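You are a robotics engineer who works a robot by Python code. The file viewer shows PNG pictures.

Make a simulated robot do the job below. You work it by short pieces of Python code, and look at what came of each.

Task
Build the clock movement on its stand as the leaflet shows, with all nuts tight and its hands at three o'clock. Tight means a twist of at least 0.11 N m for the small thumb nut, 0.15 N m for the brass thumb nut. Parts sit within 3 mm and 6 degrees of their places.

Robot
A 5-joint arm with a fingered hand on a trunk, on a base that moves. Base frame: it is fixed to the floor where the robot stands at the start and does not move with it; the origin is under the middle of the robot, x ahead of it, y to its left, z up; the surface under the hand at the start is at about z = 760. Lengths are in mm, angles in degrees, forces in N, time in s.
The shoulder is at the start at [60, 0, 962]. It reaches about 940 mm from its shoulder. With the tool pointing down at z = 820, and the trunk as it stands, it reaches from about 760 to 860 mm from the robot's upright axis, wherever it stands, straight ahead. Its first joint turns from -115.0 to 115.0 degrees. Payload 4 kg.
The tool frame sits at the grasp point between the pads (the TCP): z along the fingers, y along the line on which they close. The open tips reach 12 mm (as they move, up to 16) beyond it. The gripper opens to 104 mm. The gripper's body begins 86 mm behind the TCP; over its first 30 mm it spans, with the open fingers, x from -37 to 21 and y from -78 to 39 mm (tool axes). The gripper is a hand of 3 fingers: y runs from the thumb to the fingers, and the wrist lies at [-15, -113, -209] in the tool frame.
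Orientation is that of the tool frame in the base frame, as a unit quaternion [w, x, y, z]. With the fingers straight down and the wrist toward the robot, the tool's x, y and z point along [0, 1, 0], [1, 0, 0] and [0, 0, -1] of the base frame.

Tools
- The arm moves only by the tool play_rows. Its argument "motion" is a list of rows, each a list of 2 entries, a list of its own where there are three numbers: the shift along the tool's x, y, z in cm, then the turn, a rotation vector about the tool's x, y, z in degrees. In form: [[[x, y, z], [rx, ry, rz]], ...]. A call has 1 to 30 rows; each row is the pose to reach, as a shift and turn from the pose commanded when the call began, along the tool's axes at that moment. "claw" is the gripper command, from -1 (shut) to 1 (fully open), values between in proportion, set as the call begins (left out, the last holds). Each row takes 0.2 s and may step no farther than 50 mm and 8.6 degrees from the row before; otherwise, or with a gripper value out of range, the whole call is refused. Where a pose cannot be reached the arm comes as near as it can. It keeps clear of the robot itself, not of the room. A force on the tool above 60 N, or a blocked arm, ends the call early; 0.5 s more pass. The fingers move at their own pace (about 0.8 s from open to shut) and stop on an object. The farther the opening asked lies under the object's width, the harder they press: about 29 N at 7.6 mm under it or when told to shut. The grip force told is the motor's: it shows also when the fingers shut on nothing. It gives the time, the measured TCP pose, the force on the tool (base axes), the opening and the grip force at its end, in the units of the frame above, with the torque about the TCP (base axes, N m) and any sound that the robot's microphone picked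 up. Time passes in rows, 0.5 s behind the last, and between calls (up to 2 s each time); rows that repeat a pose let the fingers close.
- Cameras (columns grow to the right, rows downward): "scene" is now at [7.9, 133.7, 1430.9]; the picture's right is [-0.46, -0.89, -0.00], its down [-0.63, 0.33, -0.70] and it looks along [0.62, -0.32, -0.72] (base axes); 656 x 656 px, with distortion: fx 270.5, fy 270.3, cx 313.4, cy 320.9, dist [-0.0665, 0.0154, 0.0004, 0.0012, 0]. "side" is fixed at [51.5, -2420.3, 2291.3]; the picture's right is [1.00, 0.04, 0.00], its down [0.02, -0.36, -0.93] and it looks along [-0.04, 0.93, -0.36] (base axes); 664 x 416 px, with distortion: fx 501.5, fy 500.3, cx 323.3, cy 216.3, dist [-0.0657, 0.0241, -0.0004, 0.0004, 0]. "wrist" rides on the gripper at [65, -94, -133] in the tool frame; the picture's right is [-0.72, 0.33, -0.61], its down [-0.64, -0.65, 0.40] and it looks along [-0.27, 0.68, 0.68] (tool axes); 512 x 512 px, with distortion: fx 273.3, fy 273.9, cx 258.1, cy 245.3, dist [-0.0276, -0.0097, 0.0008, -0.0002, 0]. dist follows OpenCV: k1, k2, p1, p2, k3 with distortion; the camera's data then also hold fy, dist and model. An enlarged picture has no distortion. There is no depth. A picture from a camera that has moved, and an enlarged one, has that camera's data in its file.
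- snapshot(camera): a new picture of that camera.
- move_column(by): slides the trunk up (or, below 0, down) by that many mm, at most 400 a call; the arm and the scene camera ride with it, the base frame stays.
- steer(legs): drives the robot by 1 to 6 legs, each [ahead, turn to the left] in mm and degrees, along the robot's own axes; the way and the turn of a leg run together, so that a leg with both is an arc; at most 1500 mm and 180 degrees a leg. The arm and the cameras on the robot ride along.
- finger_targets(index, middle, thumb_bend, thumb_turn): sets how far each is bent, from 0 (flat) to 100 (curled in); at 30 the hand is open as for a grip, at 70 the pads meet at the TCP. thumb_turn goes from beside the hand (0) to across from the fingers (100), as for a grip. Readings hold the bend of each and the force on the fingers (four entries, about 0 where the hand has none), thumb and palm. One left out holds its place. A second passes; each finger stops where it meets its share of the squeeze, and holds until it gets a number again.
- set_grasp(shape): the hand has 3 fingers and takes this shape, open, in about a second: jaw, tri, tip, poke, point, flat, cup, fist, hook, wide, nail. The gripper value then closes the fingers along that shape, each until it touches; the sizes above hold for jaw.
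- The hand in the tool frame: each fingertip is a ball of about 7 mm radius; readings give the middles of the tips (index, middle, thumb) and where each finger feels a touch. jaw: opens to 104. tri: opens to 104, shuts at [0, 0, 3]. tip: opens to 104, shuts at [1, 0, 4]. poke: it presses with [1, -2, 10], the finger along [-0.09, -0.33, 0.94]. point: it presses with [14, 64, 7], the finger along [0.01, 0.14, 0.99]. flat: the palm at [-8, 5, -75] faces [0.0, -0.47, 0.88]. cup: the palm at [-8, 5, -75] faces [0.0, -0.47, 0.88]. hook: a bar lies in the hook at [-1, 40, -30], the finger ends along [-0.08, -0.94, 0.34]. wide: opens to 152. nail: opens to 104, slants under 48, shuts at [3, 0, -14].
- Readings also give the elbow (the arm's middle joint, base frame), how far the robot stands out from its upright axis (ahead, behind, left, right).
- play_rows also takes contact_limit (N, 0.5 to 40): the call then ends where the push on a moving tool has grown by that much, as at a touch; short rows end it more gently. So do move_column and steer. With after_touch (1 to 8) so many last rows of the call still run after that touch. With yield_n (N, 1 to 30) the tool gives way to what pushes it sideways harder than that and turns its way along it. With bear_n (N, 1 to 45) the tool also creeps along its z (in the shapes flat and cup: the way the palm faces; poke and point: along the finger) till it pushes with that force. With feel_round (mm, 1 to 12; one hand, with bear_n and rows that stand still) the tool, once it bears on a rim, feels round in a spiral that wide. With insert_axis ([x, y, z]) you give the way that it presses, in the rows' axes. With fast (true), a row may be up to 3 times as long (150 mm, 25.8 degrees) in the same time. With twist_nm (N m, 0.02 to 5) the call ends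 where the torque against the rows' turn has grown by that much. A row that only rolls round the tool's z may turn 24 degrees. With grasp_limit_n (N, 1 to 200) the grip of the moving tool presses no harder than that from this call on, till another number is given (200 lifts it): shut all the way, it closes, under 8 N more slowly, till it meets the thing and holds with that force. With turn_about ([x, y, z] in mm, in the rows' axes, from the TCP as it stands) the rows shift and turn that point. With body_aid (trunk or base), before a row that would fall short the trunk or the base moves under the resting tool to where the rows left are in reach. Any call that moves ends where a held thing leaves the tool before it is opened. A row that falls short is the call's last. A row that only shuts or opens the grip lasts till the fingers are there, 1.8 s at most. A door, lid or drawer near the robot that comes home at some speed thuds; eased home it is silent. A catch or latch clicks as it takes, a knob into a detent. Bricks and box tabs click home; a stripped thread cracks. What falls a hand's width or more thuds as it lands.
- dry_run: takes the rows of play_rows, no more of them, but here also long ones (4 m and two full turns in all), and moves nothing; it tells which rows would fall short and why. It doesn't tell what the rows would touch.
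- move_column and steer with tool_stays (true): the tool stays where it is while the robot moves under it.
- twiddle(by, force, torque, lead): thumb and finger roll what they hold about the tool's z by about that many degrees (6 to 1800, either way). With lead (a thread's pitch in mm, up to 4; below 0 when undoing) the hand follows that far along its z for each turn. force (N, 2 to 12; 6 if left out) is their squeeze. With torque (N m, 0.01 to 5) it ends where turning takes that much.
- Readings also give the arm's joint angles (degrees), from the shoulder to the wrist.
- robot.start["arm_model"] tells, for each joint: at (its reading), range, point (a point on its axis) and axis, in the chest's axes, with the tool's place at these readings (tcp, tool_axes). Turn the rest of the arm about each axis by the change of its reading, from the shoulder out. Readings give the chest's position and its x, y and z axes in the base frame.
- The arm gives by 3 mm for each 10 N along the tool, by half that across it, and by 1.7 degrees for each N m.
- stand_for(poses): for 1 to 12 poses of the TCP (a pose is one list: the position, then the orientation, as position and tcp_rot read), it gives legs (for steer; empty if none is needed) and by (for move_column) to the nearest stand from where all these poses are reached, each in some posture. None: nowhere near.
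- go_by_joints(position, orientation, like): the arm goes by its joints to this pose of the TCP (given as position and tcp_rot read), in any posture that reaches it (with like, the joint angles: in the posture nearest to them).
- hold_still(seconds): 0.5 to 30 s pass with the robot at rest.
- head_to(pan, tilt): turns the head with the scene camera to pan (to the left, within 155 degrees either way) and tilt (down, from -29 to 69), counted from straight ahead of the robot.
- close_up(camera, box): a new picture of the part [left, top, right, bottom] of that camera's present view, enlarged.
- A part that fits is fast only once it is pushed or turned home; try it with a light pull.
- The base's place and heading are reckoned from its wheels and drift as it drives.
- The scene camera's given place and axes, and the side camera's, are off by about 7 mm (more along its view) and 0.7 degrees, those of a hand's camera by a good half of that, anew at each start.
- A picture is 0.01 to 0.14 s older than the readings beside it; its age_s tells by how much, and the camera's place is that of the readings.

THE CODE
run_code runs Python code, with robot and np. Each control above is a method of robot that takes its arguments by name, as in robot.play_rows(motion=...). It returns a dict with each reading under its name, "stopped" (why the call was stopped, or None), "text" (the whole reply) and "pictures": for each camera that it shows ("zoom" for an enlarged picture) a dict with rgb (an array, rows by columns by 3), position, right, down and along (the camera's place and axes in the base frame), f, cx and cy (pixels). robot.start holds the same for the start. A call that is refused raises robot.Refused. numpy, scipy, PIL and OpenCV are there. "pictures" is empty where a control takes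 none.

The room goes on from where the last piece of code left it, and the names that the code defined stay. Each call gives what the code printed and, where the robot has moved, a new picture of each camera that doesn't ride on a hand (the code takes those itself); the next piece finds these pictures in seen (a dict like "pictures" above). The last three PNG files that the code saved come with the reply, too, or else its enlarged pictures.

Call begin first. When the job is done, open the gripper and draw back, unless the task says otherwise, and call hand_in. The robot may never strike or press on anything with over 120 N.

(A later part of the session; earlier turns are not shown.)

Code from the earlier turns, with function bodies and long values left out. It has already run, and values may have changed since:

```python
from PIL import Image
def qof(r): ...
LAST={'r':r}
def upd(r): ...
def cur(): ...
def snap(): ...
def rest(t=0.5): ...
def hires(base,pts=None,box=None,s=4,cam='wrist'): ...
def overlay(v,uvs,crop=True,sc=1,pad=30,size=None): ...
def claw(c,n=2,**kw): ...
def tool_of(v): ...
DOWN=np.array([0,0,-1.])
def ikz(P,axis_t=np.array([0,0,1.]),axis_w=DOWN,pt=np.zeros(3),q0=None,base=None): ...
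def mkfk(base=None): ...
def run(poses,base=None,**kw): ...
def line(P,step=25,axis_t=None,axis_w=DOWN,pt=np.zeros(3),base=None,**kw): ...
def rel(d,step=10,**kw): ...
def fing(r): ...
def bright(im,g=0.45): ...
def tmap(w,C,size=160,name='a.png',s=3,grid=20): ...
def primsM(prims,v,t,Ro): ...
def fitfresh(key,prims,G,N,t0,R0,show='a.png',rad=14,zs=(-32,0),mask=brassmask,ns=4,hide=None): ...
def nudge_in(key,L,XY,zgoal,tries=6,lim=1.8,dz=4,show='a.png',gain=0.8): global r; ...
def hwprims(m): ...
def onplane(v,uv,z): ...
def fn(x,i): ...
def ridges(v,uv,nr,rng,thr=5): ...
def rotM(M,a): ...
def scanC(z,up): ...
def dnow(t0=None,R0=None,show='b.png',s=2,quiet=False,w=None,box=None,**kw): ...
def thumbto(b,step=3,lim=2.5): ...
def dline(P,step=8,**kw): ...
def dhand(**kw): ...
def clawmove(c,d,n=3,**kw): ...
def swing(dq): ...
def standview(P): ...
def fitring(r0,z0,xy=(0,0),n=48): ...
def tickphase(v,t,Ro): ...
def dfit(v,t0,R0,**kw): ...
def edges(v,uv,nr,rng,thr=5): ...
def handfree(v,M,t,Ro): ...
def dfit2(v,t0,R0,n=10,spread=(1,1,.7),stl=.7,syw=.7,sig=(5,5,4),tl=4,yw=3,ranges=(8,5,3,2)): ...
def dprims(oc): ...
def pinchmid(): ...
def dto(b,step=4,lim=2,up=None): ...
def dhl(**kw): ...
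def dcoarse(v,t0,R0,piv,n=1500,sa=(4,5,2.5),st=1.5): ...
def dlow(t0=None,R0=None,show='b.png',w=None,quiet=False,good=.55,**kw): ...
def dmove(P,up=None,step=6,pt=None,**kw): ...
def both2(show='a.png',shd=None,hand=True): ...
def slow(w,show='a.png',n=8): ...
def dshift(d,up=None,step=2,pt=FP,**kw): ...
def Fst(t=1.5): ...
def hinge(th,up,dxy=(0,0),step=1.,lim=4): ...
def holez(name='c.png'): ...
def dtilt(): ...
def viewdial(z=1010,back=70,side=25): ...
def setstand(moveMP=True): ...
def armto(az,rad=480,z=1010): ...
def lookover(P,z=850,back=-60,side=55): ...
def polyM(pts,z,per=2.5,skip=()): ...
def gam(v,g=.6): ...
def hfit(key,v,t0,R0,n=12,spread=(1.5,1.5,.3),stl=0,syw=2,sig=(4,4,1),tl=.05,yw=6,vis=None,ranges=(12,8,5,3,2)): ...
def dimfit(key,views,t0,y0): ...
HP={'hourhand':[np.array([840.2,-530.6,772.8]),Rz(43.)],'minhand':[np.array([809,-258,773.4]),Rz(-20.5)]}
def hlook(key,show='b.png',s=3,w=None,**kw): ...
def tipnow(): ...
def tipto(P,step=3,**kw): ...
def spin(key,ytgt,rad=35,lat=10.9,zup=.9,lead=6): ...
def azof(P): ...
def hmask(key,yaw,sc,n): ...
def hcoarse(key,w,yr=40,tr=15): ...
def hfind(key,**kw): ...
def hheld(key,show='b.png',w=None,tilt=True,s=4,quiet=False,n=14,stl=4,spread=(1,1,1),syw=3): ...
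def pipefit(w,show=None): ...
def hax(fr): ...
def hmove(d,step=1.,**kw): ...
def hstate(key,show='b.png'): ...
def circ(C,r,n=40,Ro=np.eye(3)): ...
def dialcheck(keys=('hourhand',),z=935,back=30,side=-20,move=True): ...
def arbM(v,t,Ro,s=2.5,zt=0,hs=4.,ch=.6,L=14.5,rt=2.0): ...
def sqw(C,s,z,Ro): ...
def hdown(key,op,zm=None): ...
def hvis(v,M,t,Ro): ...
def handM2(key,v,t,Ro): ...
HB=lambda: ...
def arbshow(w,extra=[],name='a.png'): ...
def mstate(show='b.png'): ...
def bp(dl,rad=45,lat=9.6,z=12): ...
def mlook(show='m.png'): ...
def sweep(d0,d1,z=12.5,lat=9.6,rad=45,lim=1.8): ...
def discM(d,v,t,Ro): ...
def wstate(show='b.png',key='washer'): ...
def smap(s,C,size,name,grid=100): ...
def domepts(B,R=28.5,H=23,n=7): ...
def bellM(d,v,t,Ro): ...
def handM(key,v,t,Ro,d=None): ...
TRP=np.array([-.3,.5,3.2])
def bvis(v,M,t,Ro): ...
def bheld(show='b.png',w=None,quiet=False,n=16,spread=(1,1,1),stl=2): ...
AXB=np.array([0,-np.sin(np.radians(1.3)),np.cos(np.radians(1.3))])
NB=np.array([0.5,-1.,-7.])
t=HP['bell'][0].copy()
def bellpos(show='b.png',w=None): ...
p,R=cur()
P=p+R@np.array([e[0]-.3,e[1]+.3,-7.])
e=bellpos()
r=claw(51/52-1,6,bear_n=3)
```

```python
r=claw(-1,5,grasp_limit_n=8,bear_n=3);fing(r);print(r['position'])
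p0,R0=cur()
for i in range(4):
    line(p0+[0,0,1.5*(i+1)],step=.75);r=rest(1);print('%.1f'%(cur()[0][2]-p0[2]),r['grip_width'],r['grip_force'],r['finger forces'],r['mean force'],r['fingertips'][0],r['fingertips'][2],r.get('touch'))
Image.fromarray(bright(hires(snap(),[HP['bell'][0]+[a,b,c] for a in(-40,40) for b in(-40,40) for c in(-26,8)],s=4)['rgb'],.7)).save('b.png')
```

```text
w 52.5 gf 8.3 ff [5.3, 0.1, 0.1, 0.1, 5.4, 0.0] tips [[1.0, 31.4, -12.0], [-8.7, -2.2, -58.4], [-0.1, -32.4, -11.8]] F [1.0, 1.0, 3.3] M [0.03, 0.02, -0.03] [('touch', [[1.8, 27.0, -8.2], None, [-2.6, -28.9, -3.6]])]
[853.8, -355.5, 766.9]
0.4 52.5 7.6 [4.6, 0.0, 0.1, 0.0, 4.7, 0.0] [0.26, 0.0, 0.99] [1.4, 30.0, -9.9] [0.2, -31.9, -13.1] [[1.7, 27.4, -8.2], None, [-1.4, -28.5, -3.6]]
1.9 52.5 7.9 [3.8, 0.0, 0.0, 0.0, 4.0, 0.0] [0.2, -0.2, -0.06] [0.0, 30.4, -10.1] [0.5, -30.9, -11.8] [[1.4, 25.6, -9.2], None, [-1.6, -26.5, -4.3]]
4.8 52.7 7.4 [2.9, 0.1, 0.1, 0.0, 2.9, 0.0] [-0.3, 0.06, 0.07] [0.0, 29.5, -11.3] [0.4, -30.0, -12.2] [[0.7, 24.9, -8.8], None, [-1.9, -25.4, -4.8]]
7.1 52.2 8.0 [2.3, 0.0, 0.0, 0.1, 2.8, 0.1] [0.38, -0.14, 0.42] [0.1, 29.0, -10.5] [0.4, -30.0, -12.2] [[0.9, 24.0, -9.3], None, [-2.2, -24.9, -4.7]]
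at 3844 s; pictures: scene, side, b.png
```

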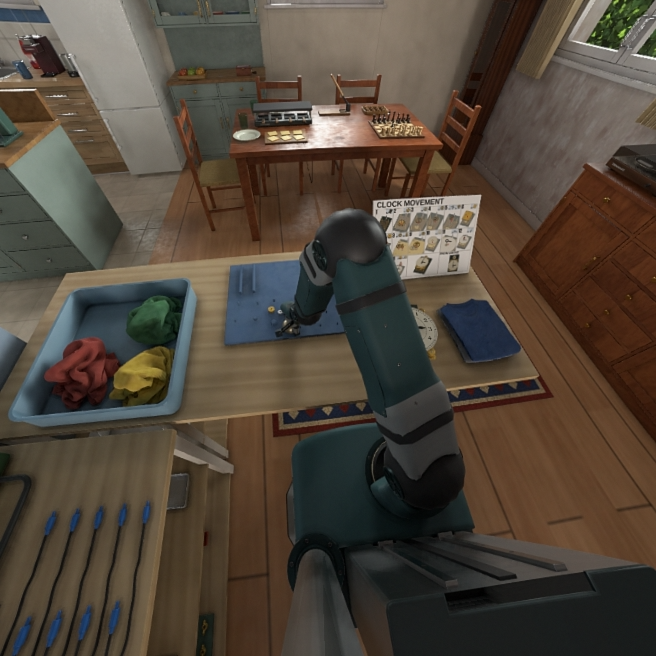

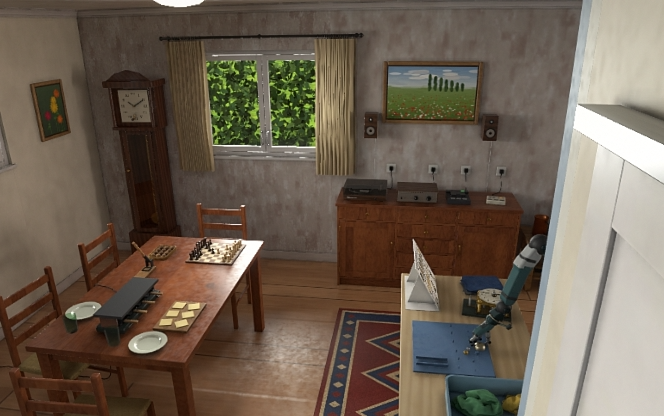

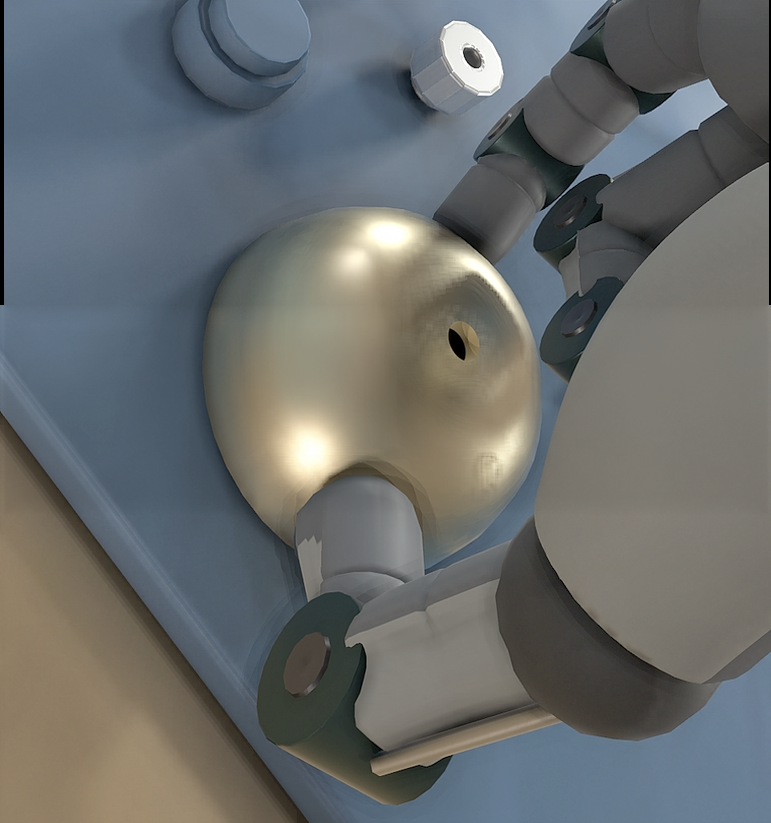

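```python
r=claw(60/52-1,4,grasp_limit_n=200);rel([0,0,12],step=4);p,R=cur();line([p[0],p[1],835],step=10)
r=upd(robot.set_grasp(shape='tri'));r=claw(68/52-1,4,grasp_limit_n=200)
e=bellpos(None);t=HP['bell'][0].copy()
w=snap();tmap(w,[880,-360,767.7],size=100,name='a.png',grid=10)
line([t[0],t[1],800],pt=TRP,step=8,contact_limit=2);line([t[0],t[1],783],pt=TRP,step=3,contact_limit=2)
r=line([t[0],t[1],771],pt=TRP,step=1.,contact_limit=1.8);p,R=cur();print((p+R@TRP).round(1));ZB=(p+R@TRP)[2]
line([t[0],t[1],ZB+1.8],pt=TRP,step=1);r=claw(-1,6,grasp_limit_n=3.5);fing(r)
r=line([882,-361,ZB+1.8],pt=TRP,step=2,contact_limit=4);fing(r)
r=claw(68/52-1,4,grasp_limit_n=200);rel([0,0,25],step=5);HP['bell'][0]=np.array([882,-361,791.7])
lookover(HP['bell'][0],z=835,back=-15,side=20);bellpos()
tmap(snap(),[880,-360,767.7],size=100,name='c.png',grid=10)
```

```text
bell [ 854.2 -356.6  791.8] in tool [ 2.3 -0.8 43.3] 0.493
STOP: stopped in row 9: the force on the tool changed by as much as was asked; the commanded pose now lies on the row's line, as far along as the tool got
[ 852.9 -356.9  777.4]
  w 45.6 gf 3.0 ff [1.8, 1.8, 0.0, 0.0, 3.2, 0.1] tips [[9.0, 28.4, 3.9], [-8.3, 29.5, 3.6], [0.0, -32.4, 3.1]] F [0.3, 0.4, 0.7] M [0.01, 0.05, -0.01] [('touch', [[5.8, 24.0, 5.2], [-7.5, 24.2, 5.2], [-0.8, -26.3, 4.7]])]
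STOP: stopped in row 10: the force on the tool changed by as much as was asked; the commanded pose now lies on the row's line, as far along as the tool got
  w 44.2 gf 3.3 ff [2.0, 2.7, 0.0, 0.0, 1.7, 0.0] tips [[9.7, 29.1, 3.9], [-8.6, 29.9, 3.8], [0.2, -30.0, 3.1]] F [-1.9, -1.0, 1.1] M [-0.02, 0.02, 0.0] [('touch', [[5.9, 23.8, 6.3], [-8.9, 26.1, 5.2], [0.6, -24.0, 4.7]])]
bell [ 883.2 -361.   791.8] in tool [ 18.4 -18.3  42.2] 0.056
at 3866 s; pictures: scene, side, a.png, b.png, c.png
```

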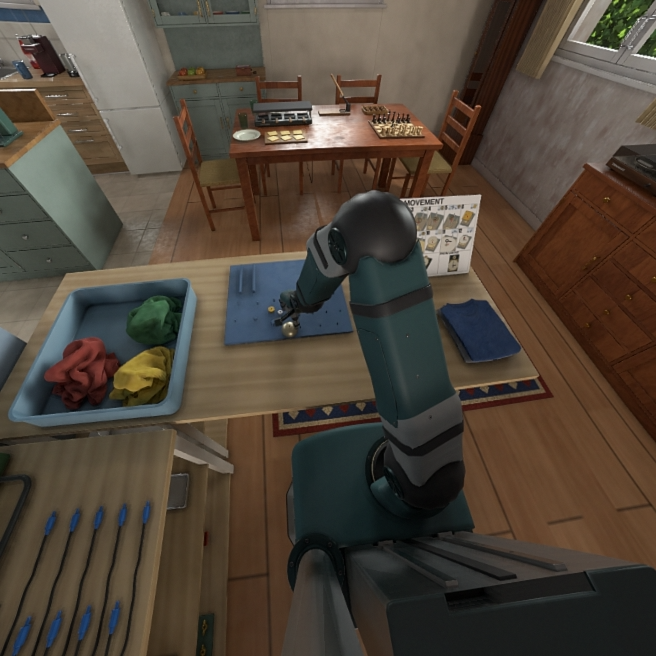

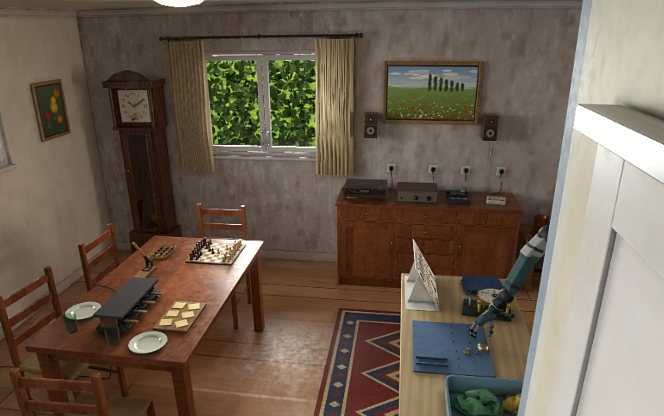

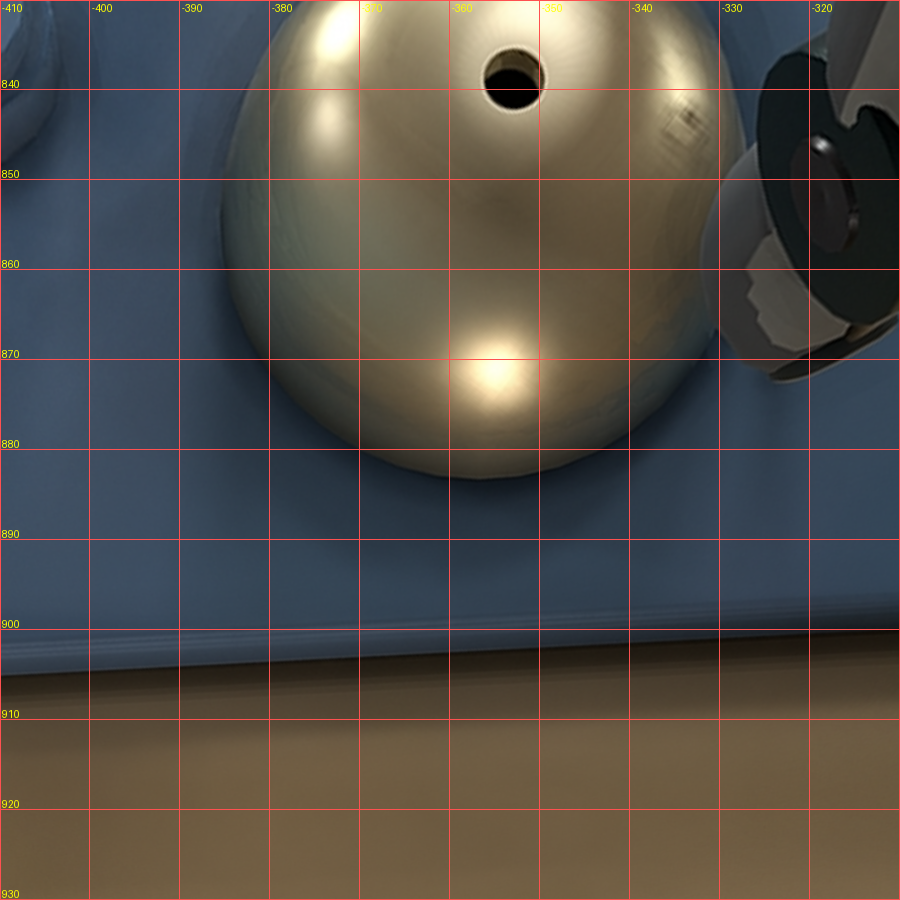

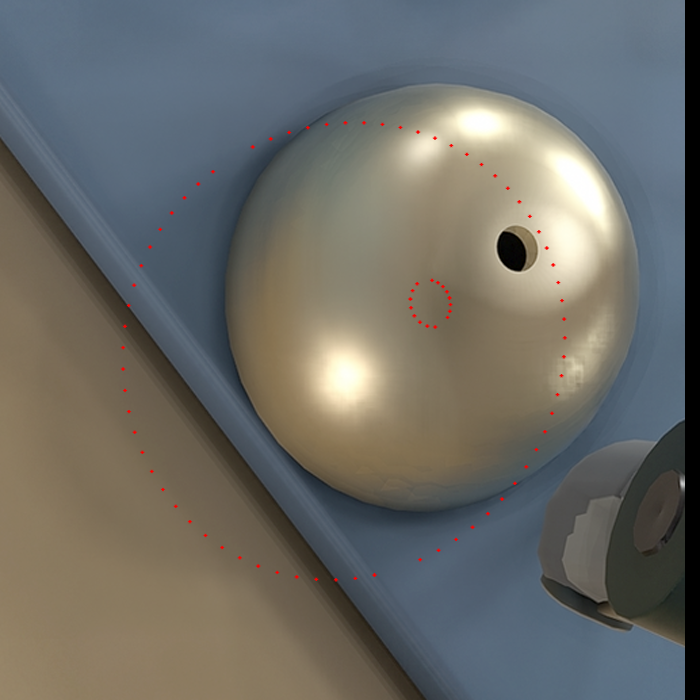

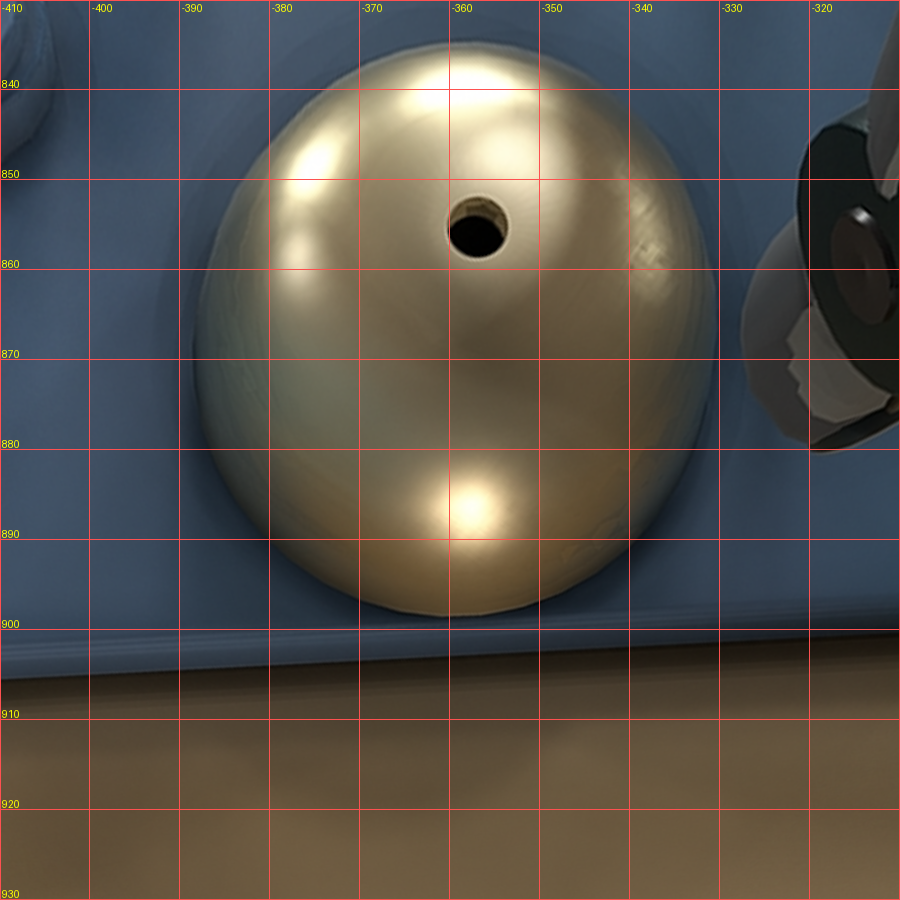

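```python
HP['bell'][0]=np.array([869.8,-359.5,791.7]);bellpos(None);t=HP['bell'][0].copy()
line([t[0],t[1],800],pt=TRP,step=8,contact_limit=2);line([t[0],t[1],783],pt=TRP,step=3,contact_limit=2)
r=line([t[0],t[1],ZB+2.5],pt=TRP,step=1.,contact_limit=1.8);r=claw(-1,6,grasp_limit_n=3.5);fing(r)
for x in(874,878,882,885):
    r=line([x,-360.5,ZB+2.8],pt=TRP,step=1.5,contact_limit=5);r=rest(.5);p,R=cur();print((p+R@TRP).round(1),r['mean force'],r['grip_width'],r['finger forces'])
    if abs(r['mean force'][0])>3.5: break
p,R=cur();P=p+R@TRP
r=claw(68/52-1,4,grasp_limit_n=200);rel([0,0,25],step=5);HP['bell'][0]=np.array([P[0],P[1],791.7])
lookover(HP['bell'][0],z=835,back=-15,side=20);bellpos()
tmap(snap(),[880,-360,767.7],size=100,name='c.png',grid=10)
```

```text
bell [ 869.4 -359.7  791.5] in tool [12.2 -5.9 42.5] 0.457
  w 45.6 gf 3.7 ff [1.8, 2.2, 0.0, 0.0, 2.5, 0.0] tips [[8.6, 29.9, 4.3], [-9.2, 31.0, 3.9], [0.1, -30.5, 3.1]] F [-1.3, -1.2, 1.3] M [0.01, -0.01, 0.0] [('touch', [[5.9, 25.3, 6.6], [-8.0, 25.2, 5.8], [-1.8, -24.8, 5.4]])]
[ 869.7 -359.7  780.2] [-4.1, -1.7, 0.36] 44.3 [2.3, 3.1, 0.0, 0.1, 1.1, 0.0]
bell [ 868.9 -358.4  791.7] in tool [ 18.6 -16.6  44.7] 0.387
at 3880 s; pictures: scene, side, b.png, c.png
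```

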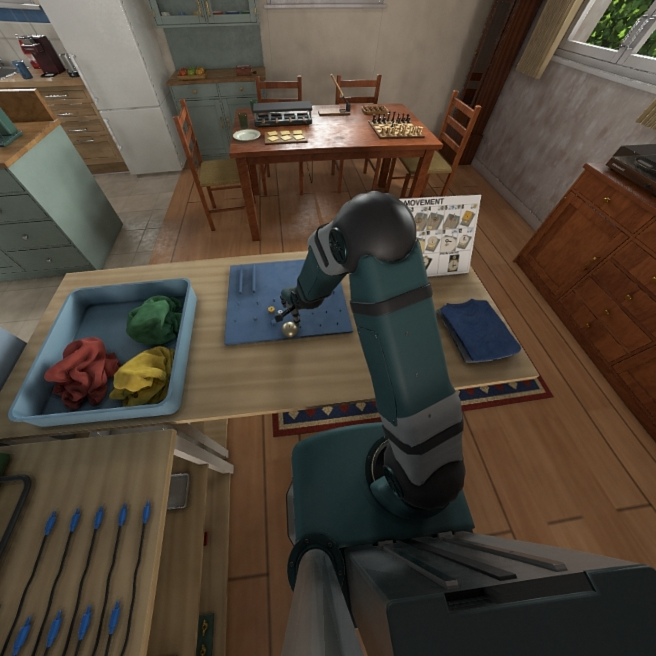

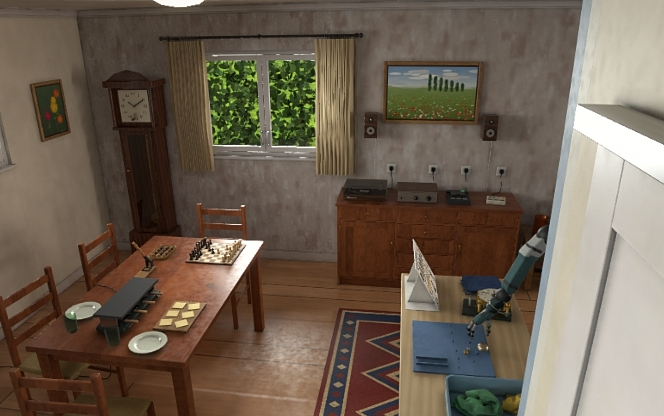

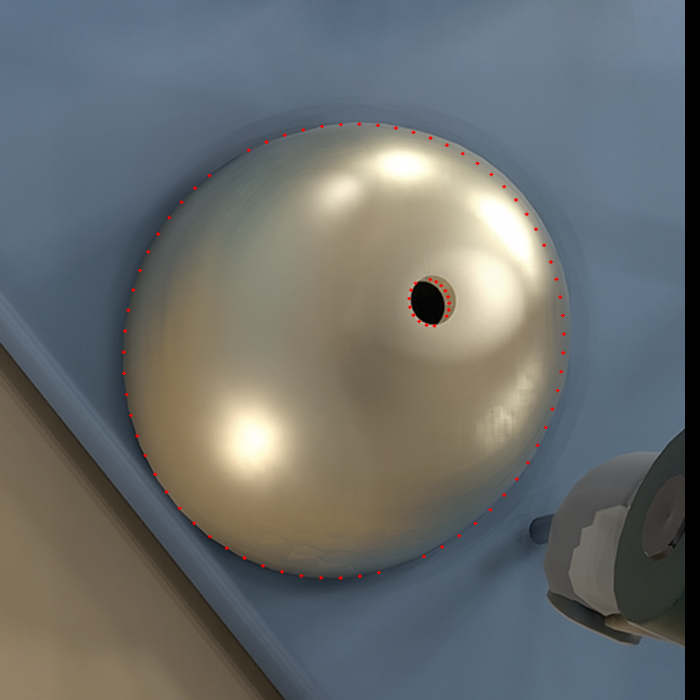

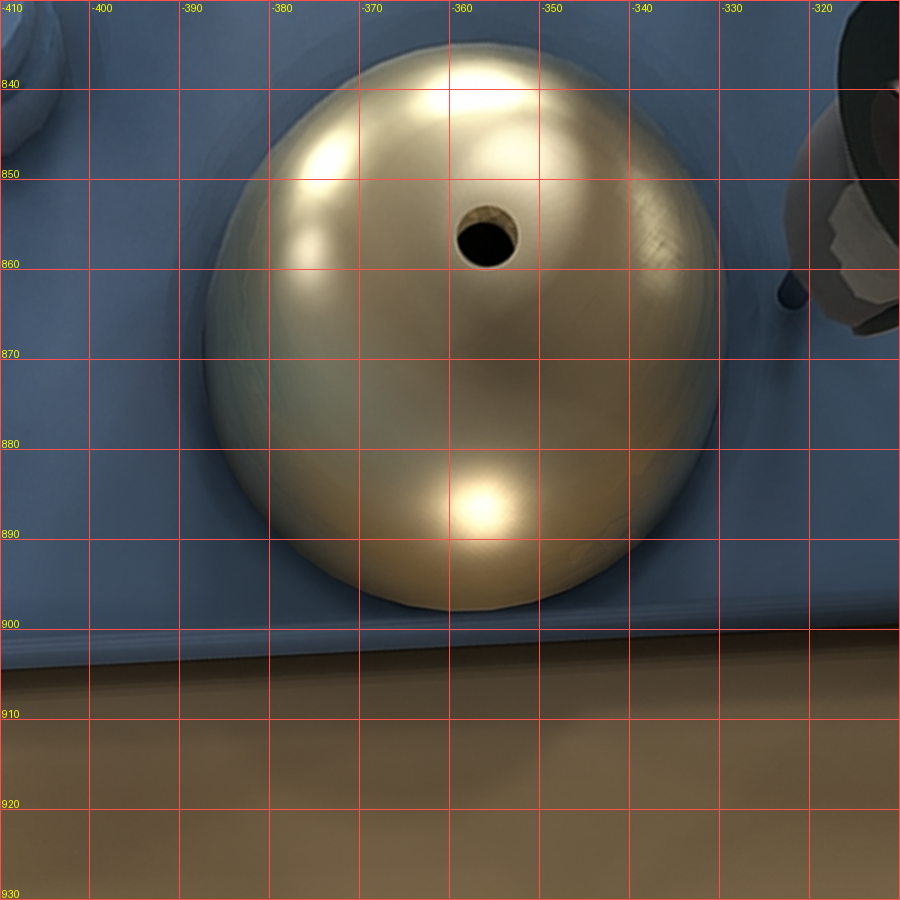

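```python
t=HP['bell'][0].copy()
line([t[0],t[1],800],pt=TRP,step=8,contact_limit=2);line([t[0],t[1],783],pt=TRP,step=3,contact_limit=2)
r=line([t[0],t[1],ZB+2.5],pt=TRP,step=1.,contact_limit=1.8);r=claw(-1,6,grasp_limit_n=3.5)
line([859,-358,ZB+2.5],pt=TRP,step=2,contact_limit=5);r=claw(62/52-1,4,grasp_limit_n=200)
HP['bell'][0]=np.array([859,-358,791.7]);e=bellpos(None);p,R=cur();P=p+R@np.array([e[0]-.3,e[1]+.3,3.2])
line([P[0],P[1],780.5],pt=TRP,axis_t=AXB,step=1.5,contact_limit=2)
r=line([P[0],P[1],771],pt=TRP,axis_t=AXB,step=1.,contact_limit=2);p,R=cur();print((p+R@TRP).round(1));fing(r)
r=claw(-1,6,grasp_limit_n=5,bear_n=3);fing(r);r=claw(-1,3,grasp_limit_n=20);fing(r)
p,R=cur();P=p+R@TRP;q=qof(LAST['r']);F=mkfk(None);poses=[]
for dz in(2,5,10,16,22,25): q=ikz(P+[0,0,dz],AXB,DOWN,TRP,q,None);poses.append(F(q))
r=run(poses);fing(r);print(r['position'])
if r['grip_width']>36 and not r['stopped']:
    G=np.array([884,-288,P[2]]);q=qof(LAST['r']);F=mkfk(None);poses=[]
    for s in(.1,.3,.5,.7,.9,1): q=ikz(P+(G-P)*s+[0,0,25],AXB,DOWN,TRP,q,None);poses.append(F(q))
    for dz in(20,14,9): q=ikz(G+[0,0,dz],AXB,DOWN,TRP,q,None);poses.append(F(q))
    r=run(poses);fing(r)
    r=line(G+[0,0,-1],pt=TRP,axis_t=AXB,step=1.5,contact_limit=2.5);fing(r);p,R=cur();print((p+R@TRP).round(1))
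Image.fromarray(bright(snap()['rgb'],.7)).resize((900,900)).save('b.png')
```

```text
bell [ 860.7 -358.5  791.9] in tool [ 0.6 -1.5 -8.9] 0.374
STOP: stopped in row 7: the force on the tool changed by as much as was asked; the commanded pose now lies on the row's line, as far along as the tool got
[ 861.3 -357.4  778.4]
  w 62.5 gf 0.1 ff [0.0, 0.4, 0.0, 0.1, 0.9, 0.1] tips [[8.3, 37.5, 3.3], [-8.5, 38.0, 5.0], [-0.2, -40.2, 3.0]] F [0.4, -0.1, 0.8] M [0.0, -0.01, -0.01] [('touch', [None, [-12.7, 37.9, 11.5], [-2.2, -40.7, 11.0]])]
  w 47.9 gf 5.1 ff [0.9, 2.7, 0.0, 0.0, 4.7, 0.1] tips [[8.1, 25.1, 3.3], [-9.0, 24.6, 4.0], [0.2, -38.3, 2.4]] F [0.9, 0.9, 2.3] M [0.04, -0.03, -0.04] [('touch', [[8.7, 23.9, 7.7], [-10.1, 21.0, 8.0], [-4.2, -41.3, 10.0]])]
  w 40.9 gf 20.2 ff [9.3, 1.9, 0.0, 0.0, 14.6, 0.0] tips [[8.8, 27.4, 3.6], [-9.9, 15.7, 1.2], [2.1, -36.1, 2.8]] F [3.5, 0.9, 2.4] M [-0.02, -0.02, -0.16] [('touch', [[9.9, 23.1, 5.0], [-5.2, 13.2, 9.1], [-2.0, -39.0, 11.3]])]
  w 8.4 gf 0.1 ff [0.0, 0.0, 0.0, 0.1, 0.0, 0.1] tips [[8.5, 7.4, 2.9], [-8.8, 4.0, 1.9], [0.8, -10.0, 1.3]] F [0.1, 0.4, 0.6] M [-0.02, 0.01, -0.01] []
[861.5, -357.3, 804.6]
at 3898 s; pictures: scene, side, b.png
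```

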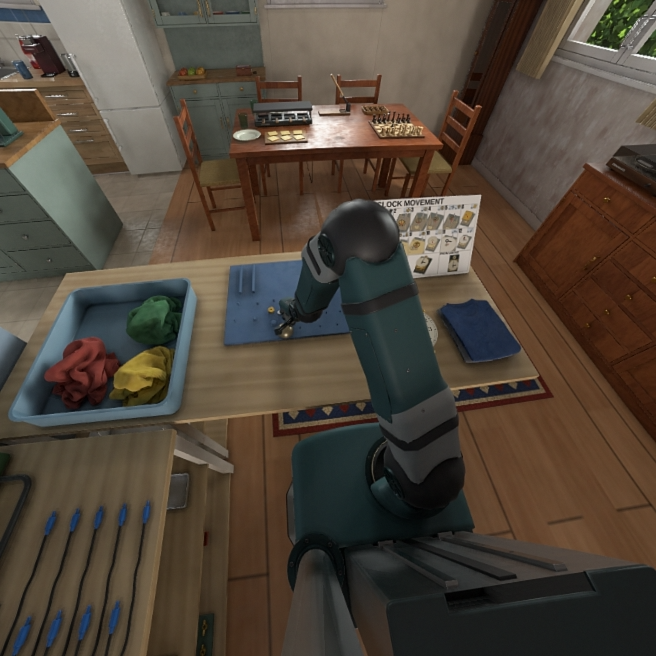

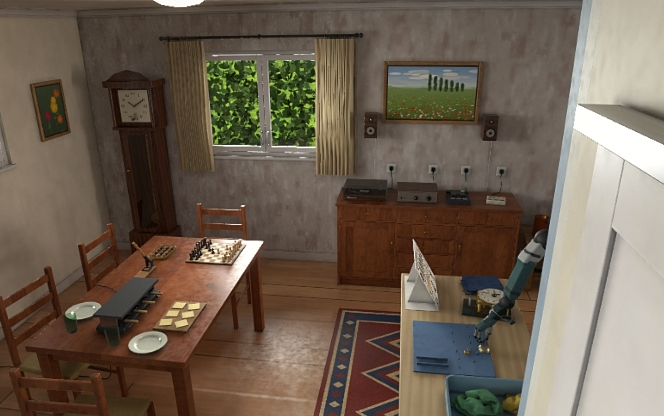

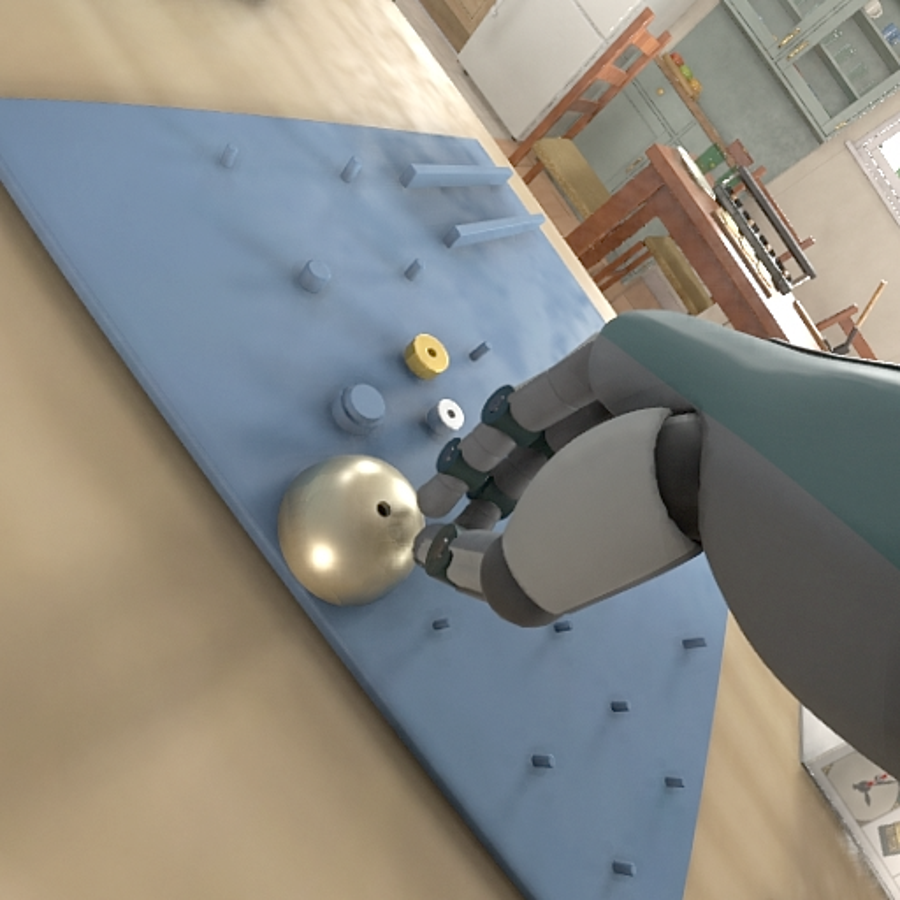

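```python
rel([0,0,25],step=8);r=claw(68/52-1,4,grasp_limit_n=200)
lookover(np.array([872,-372,770.]),z=835,back=-15,side=20)
w=snap();tmap(w,[870,-365,767.7],size=120,name='c.png',grid=10)
```

```text
at 3902 s; pictures: scene, side, c.png
```

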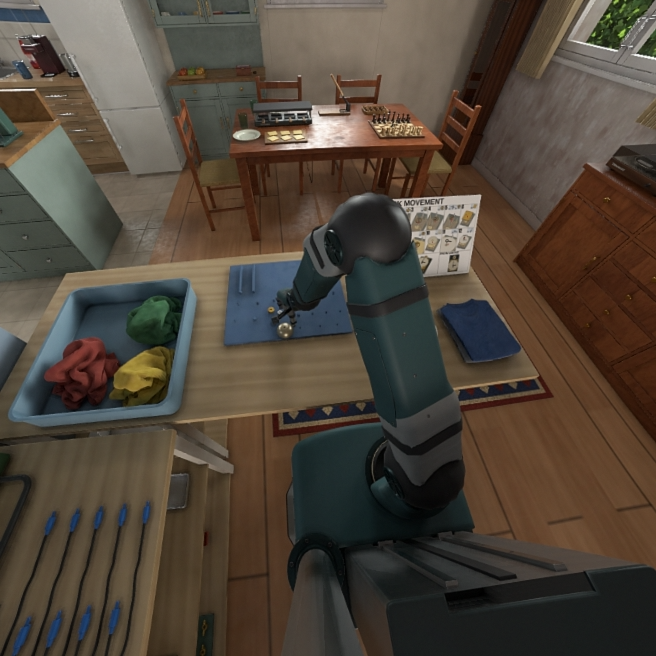

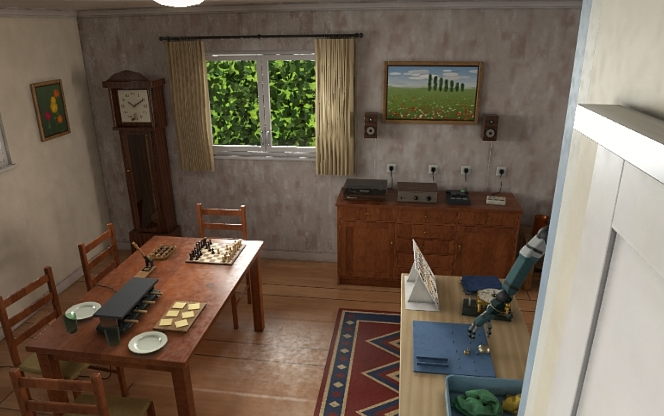

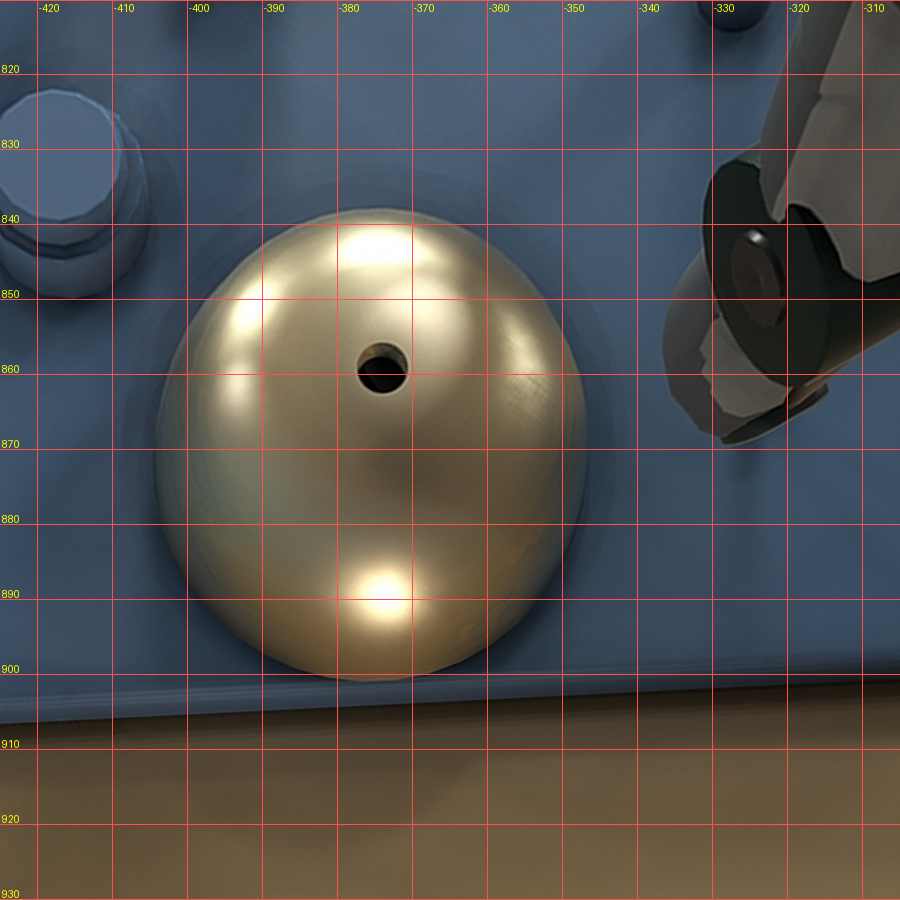

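```python
HP['bell'][0]=np.array([872,-375.5,791.7]);bellpos(None);t=HP['bell'][0].copy()
Q=np.array([906,-440,768.]);Image.fromarray(bright(hires(w,[Q+[a,b,0] for a in(-12,12) for b in(-20,20)],s=6)['rgb'],.7)).resize((700,700)).save('a.png')
line([t[0],t[1],800],pt=TRP,step=8,contact_limit=2);r=line([t[0],t[1],ZB+5.5],pt=TRP,step=2,contact_limit=2);fing(r)
r=claw(-1,6,grasp_limit_n=3);fing(r)
r=line([866,-368,ZB+4.5],pt=TRP,step=2,contact_limit=5);r=line([848,-356,ZB+3.5],pt=TRP,step=2,contact_limit=5);fing(r)
r=claw(60/52-1,4,grasp_limit_n=200);p,R=cur();HP['bell'][0]=np.r_[(p+R@TRP)[:2],791.7];e=bellpos()
```

```text
bell [ 871.9 -375.6  791.8] in tool [ 23.  -14.9  42.5] 0.441
STOP: stopped in row 9: the force on the tool changed by as much as was asked; the commanded pose now lies on the row's line, as far along as the tool got
  w 70.1 gf 0.0 ff [0.1, 0.0, 0.0, 0.0, 0.0, 0.1] tips [[7.0, 41.1, 4.6], [-9.4, 40.5, 4.1], [-0.7, -41.3, 3.2]] F [-0.6, -0.2, -0.6] M [0.02, 0.03, 0.0] []
  w 39.6 gf 3.2 ff [1.1, 1.4, 0.0, 0.0, 2.5, 0.0] tips [[9.0, 24.5, 4.5], [-9.3, 27.3, 4.4], [0.2, -30.8, 3.4]] F [0.6, -1.2, 1.2] M [-0.01, -0.02, 0.01] [('touch', [[6.9, 17.4, 6.1], [-6.8, 20.2, 6.5], [-0.5, -25.0, 6.1]])]
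STOP: stopped in row 6: the force on the tool changed by as much as was asked; the commanded pose now lies on the row's line, as far along as the tool got
  w 40.6 gf 2.8 ff [2.4, 1.4, 0.0, 0.0, 6.2, 0.1] tips [[8.5, 23.7, 4.6], [-8.4, 25.7, 4.1], [0.7, -33.2, 2.6]] F [3.4, -2.9, 5.8] M [0.02, -0.03, 0.02] [('touch', [[7.2, 19.8, 5.7], [-6.6, 21.4, 6.1], [0.0, -26.4, 4.7]])]
bell [ 853.9 -354.2  792. ] in tool [-2.1 -3.1 -6.6] 0.336
at 3917 s; pictures: scene, side, a.png, b.png
```

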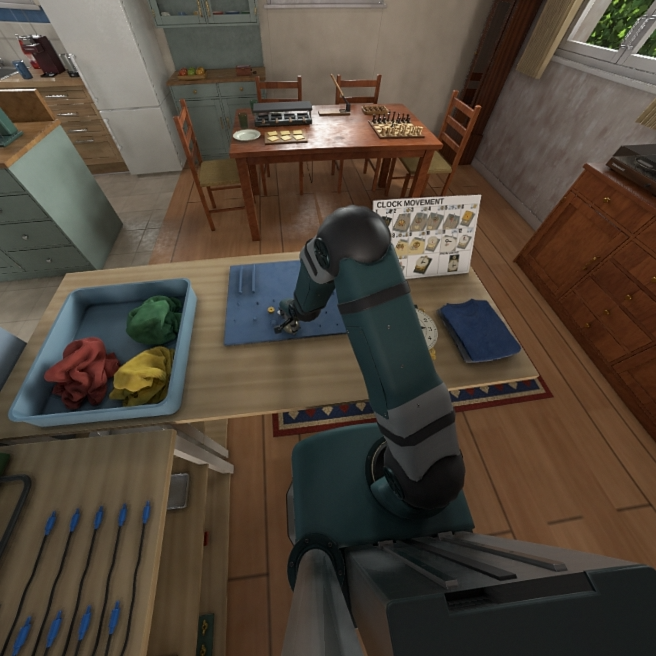

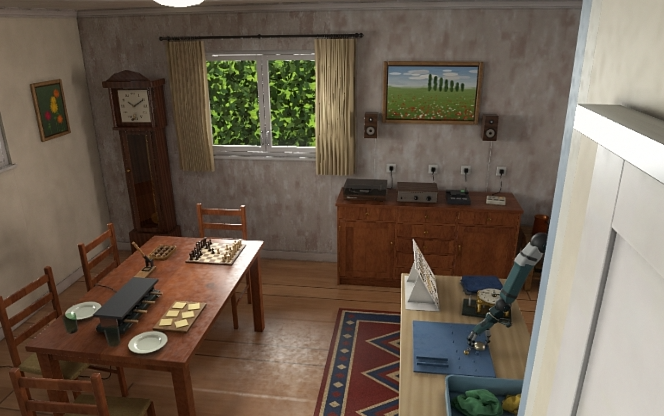

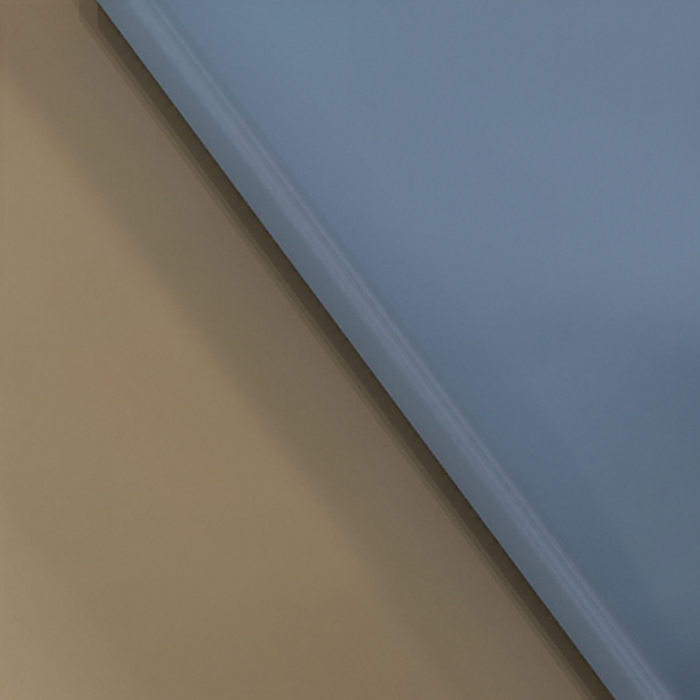

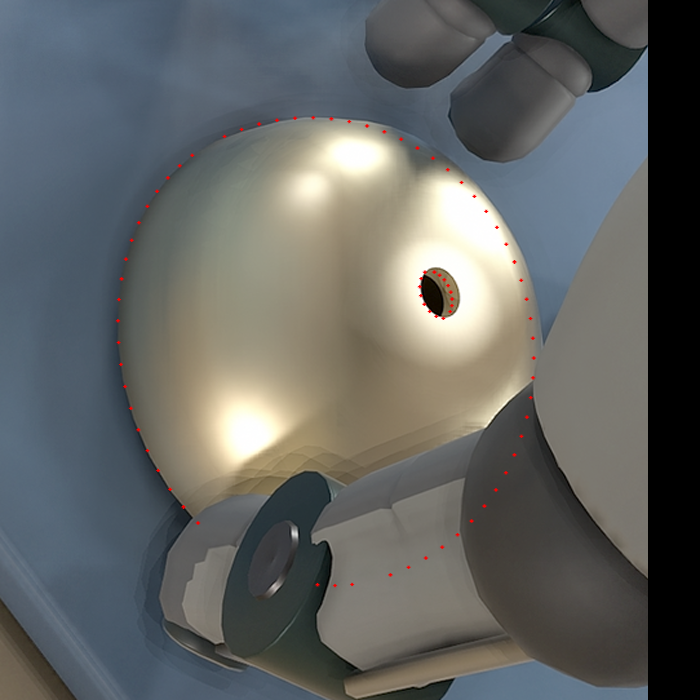

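```python
p,R=cur();P=p+R@np.array([e[0]-.3,e[1]+.5,3.2])
line([P[0],P[1],782],pt=TRP,axis_t=AXB,step=1.5,contact_limit=2.5);e=bellpos(None);p,R=cur();P=p+R@np.array([e[0]-.3,e[1]+.5,3.2])
line([P[0],P[1],781],pt=TRP,axis_t=AXB,step=1.5,contact_limit=2.5)
r=line([P[0],P[1],771],pt=TRP,axis_t=AXB,step=.8,contact_limit=2);p,R=cur();print((p+R@TRP).round(1));fing(r)
r=claw(-1,6,grasp_limit_n=5,bear_n=2);fing(r);print(r['position']);e=bellpos()
```

```text
bell [ 853.9 -354.4  792.2] in tool [  0.9  -1.7 -10.4] 0.376
STOP: stopped in row 4: the force on the tool changed by as much as was asked; the commanded pose now lies on the row's line, as far along as the tool got
[ 852.7 -354.8  778. ]
  w 60.2 gf 0.0 ff [0.0, 0.0, 0.0, 0.0, 0.0, 0.1] tips [[7.7, 37.4, 4.7], [-8.6, 36.9, 3.5], [0.8, -37.3, 1.8]] F [-0.5, -0.6, 0.0] M [0.01, 0.02, -0.03] []
  w 45.6 gf 5.0 ff [1.9, 2.6, 0.1, 0.1, 4.2, 0.0] tips [[8.4, 28.1, 4.4], [-8.9, 28.8, 3.8], [0.0, -32.0, 3.4]] F [0.4, -0.4, 0.2] M [-0.01, -0.01, -0.01] [('touch', [[5.4, 24.0, 5.5], [-8.1, 24.3, 5.1], [-1.8, -26.0, 4.7]])]
[853.9, -354.9, 781.3]
bell [ 854.3 -354.1  792.2] in tool [ -0.1  -0.6 -10.8] 0.459
at 3922 s; pictures: scene, side, b.png
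```

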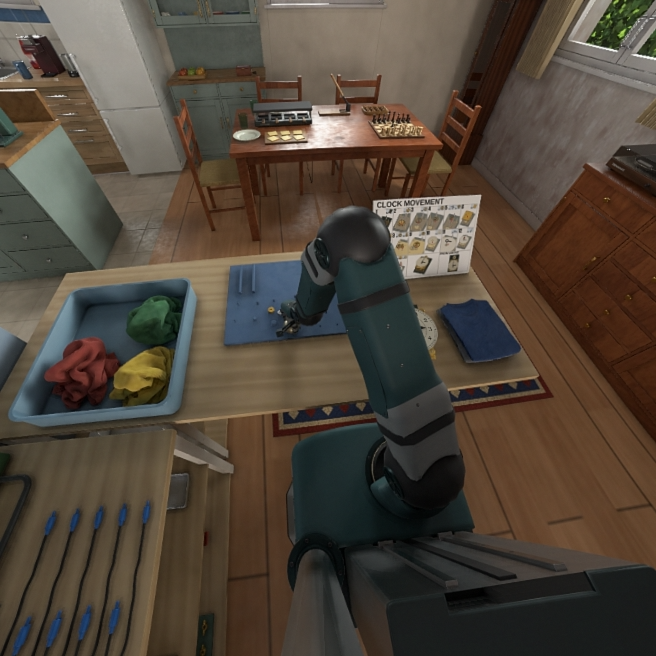

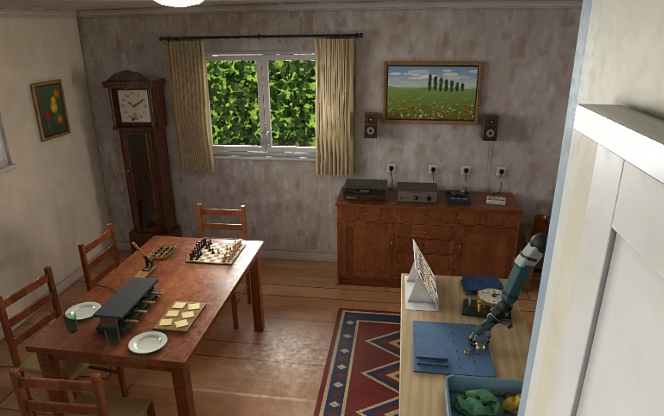

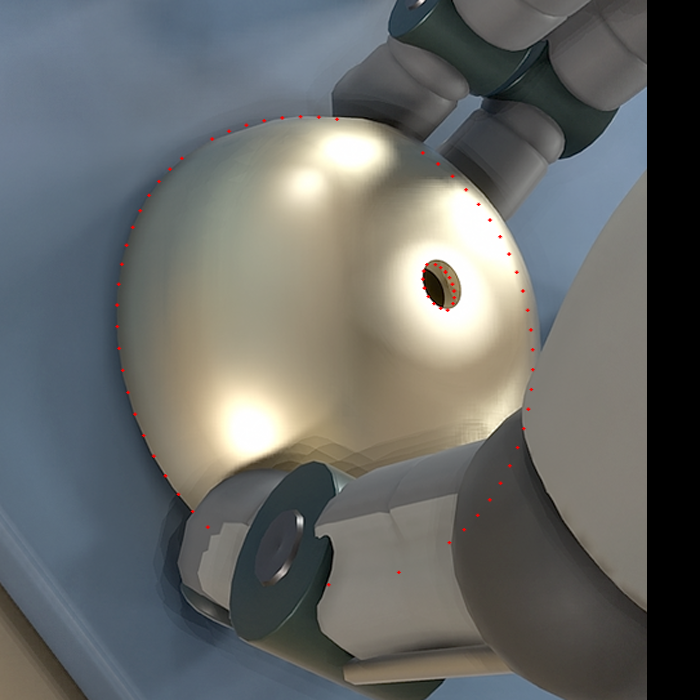

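```python
r=claw(-1,5,grasp_limit_n=5,bear_n=3.5);fing(r);print(r['position'])
r=claw(-1,3,grasp_limit_n=17);fing(r);T=np.array(r['fingertips'])
if abs(T[0,1]-T[1,1])<4.5 and T[2,1]>-35:
    p,R=cur();P=p+R@TRP;q=qof(LAST['r']);F=mkfk(None);poses=[]
    for dz in(2,5,10,16,22,25): q=ikz(P+[0,0,dz],AXB,DOWN,TRP,q,None);poses.append(F(q))
    r=run(poses);fing(r);print(r['position'])
    if r['grip_width']>36 and not r['stopped']:
        G=np.array([884,-288,P[2]]);q=qof(LAST['r']);F=mkfk(None);poses=[]
        for s in(.1,.3,.5,.7,.9,1): q=ikz(P+(G-P)*s+[0,0,25],AXB,DOWN,TRP,q,None);poses.append(F(q))
        for dz in(20,14,10): q=ikz(G+[0,0,dz],AXB,DOWN,TRP,q,None);poses.append(F(q))
        r=run(poses);fing(r)
        r=line(G+[0,0,-1],pt=TRP,axis_t=AXB,step=1.5,contact_limit=2.5);fing(r);p,R=cur();print((p+R@TRP).round(1))
Image.fromarray(bright(snap()['rgb'],.7)).resize((900,900)).save('b.png')
```

```text
w 45.5 gf 4.8 ff [1.9, 2.9, 0.0, 0.0, 5.9, 0.1] tips [[8.4, 28.1, 4.4], [-8.9, 28.8, 3.8], [0.0, -32.0, 3.4]] F [0.4, 0.1, 3.8] M [-0.01, -0.04, 0.02] [('touch', [[5.9, 24.5, 5.3], [-7.7, 24.0, 4.1], [0.1, -28.4, 5.6]])]
[853.9, -354.9, 781.1]
  w 43.6 gf 17.3 ff [6.2, 7.7, 0.0, 0.0, 15.2, 0.0] tips [[8.5, 28.2, 4.1], [-8.4, 27.5, 4.0], [-0.1, -29.4, 3.4]] F [0.6, 1.0, 3.9] M [0.02, -0.04, 0.01] [('touch', [[7.5, 23.1, 4.8], [-7.9, 23.6, 5.3], [-1.3, -25.8, 5.2]])]
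  w 42.2 gf 16.6 ff [6.8, 7.9, 0.0, 0.0, 14.1, 0.1] tips [[9.0, 27.8, 3.5], [-7.8, 27.9, 4.0], [1.2, -30.4, 2.8]] F [-0.5, 0.0, -0.7] M [-0.01, 0.01, -0.01] [('touch', [[6.7, 22.9, 5.0], [-6.8, 24.7, 5.5], [0.1, -24.0, 4.0]])]
[853.6, -355.3, 803.9]
  w 42.1 gf 17.1 ff [6.6, 8.0, 0.0, 0.1, 14.1, 0.0] tips [[9.0, 27.8, 3.5], [-7.8, 27.9, 4.0], [1.2, -30.4, 2.8]] F [0.3, 0.0, 0.3] M [-0.02, 0.02, 0.0] [('touch', [[7.1, 22.9, 4.5], [-7.6, 24.1, 5.1], [-0.8, -25.0, 4.5]])]
STOP: stopped in row 9: the force on the tool changed by as much as was asked; the commanded pose now lies on the row's line, as far along as the tool got
  w 42.1 gf 16.9 ff [6.7, 8.2, 0.0, 0.0, 14.7, 0.0] tips [[9.0, 27.8, 3.5], [-7.8, 27.9, 4.0], [1.2, -30.4, 2.8]] F [-0.3, -0.3, 1.0] M [-0.02, -0.05, 0.0] [('touch', [[7.3, 23.0, 4.2], [-7.4, 23.8, 6.0], [-0.3, -24.8, 3.5]])]
[ 884.9 -288.1  778. ]
at 3930 s; pictures: scene, side, b.png
```

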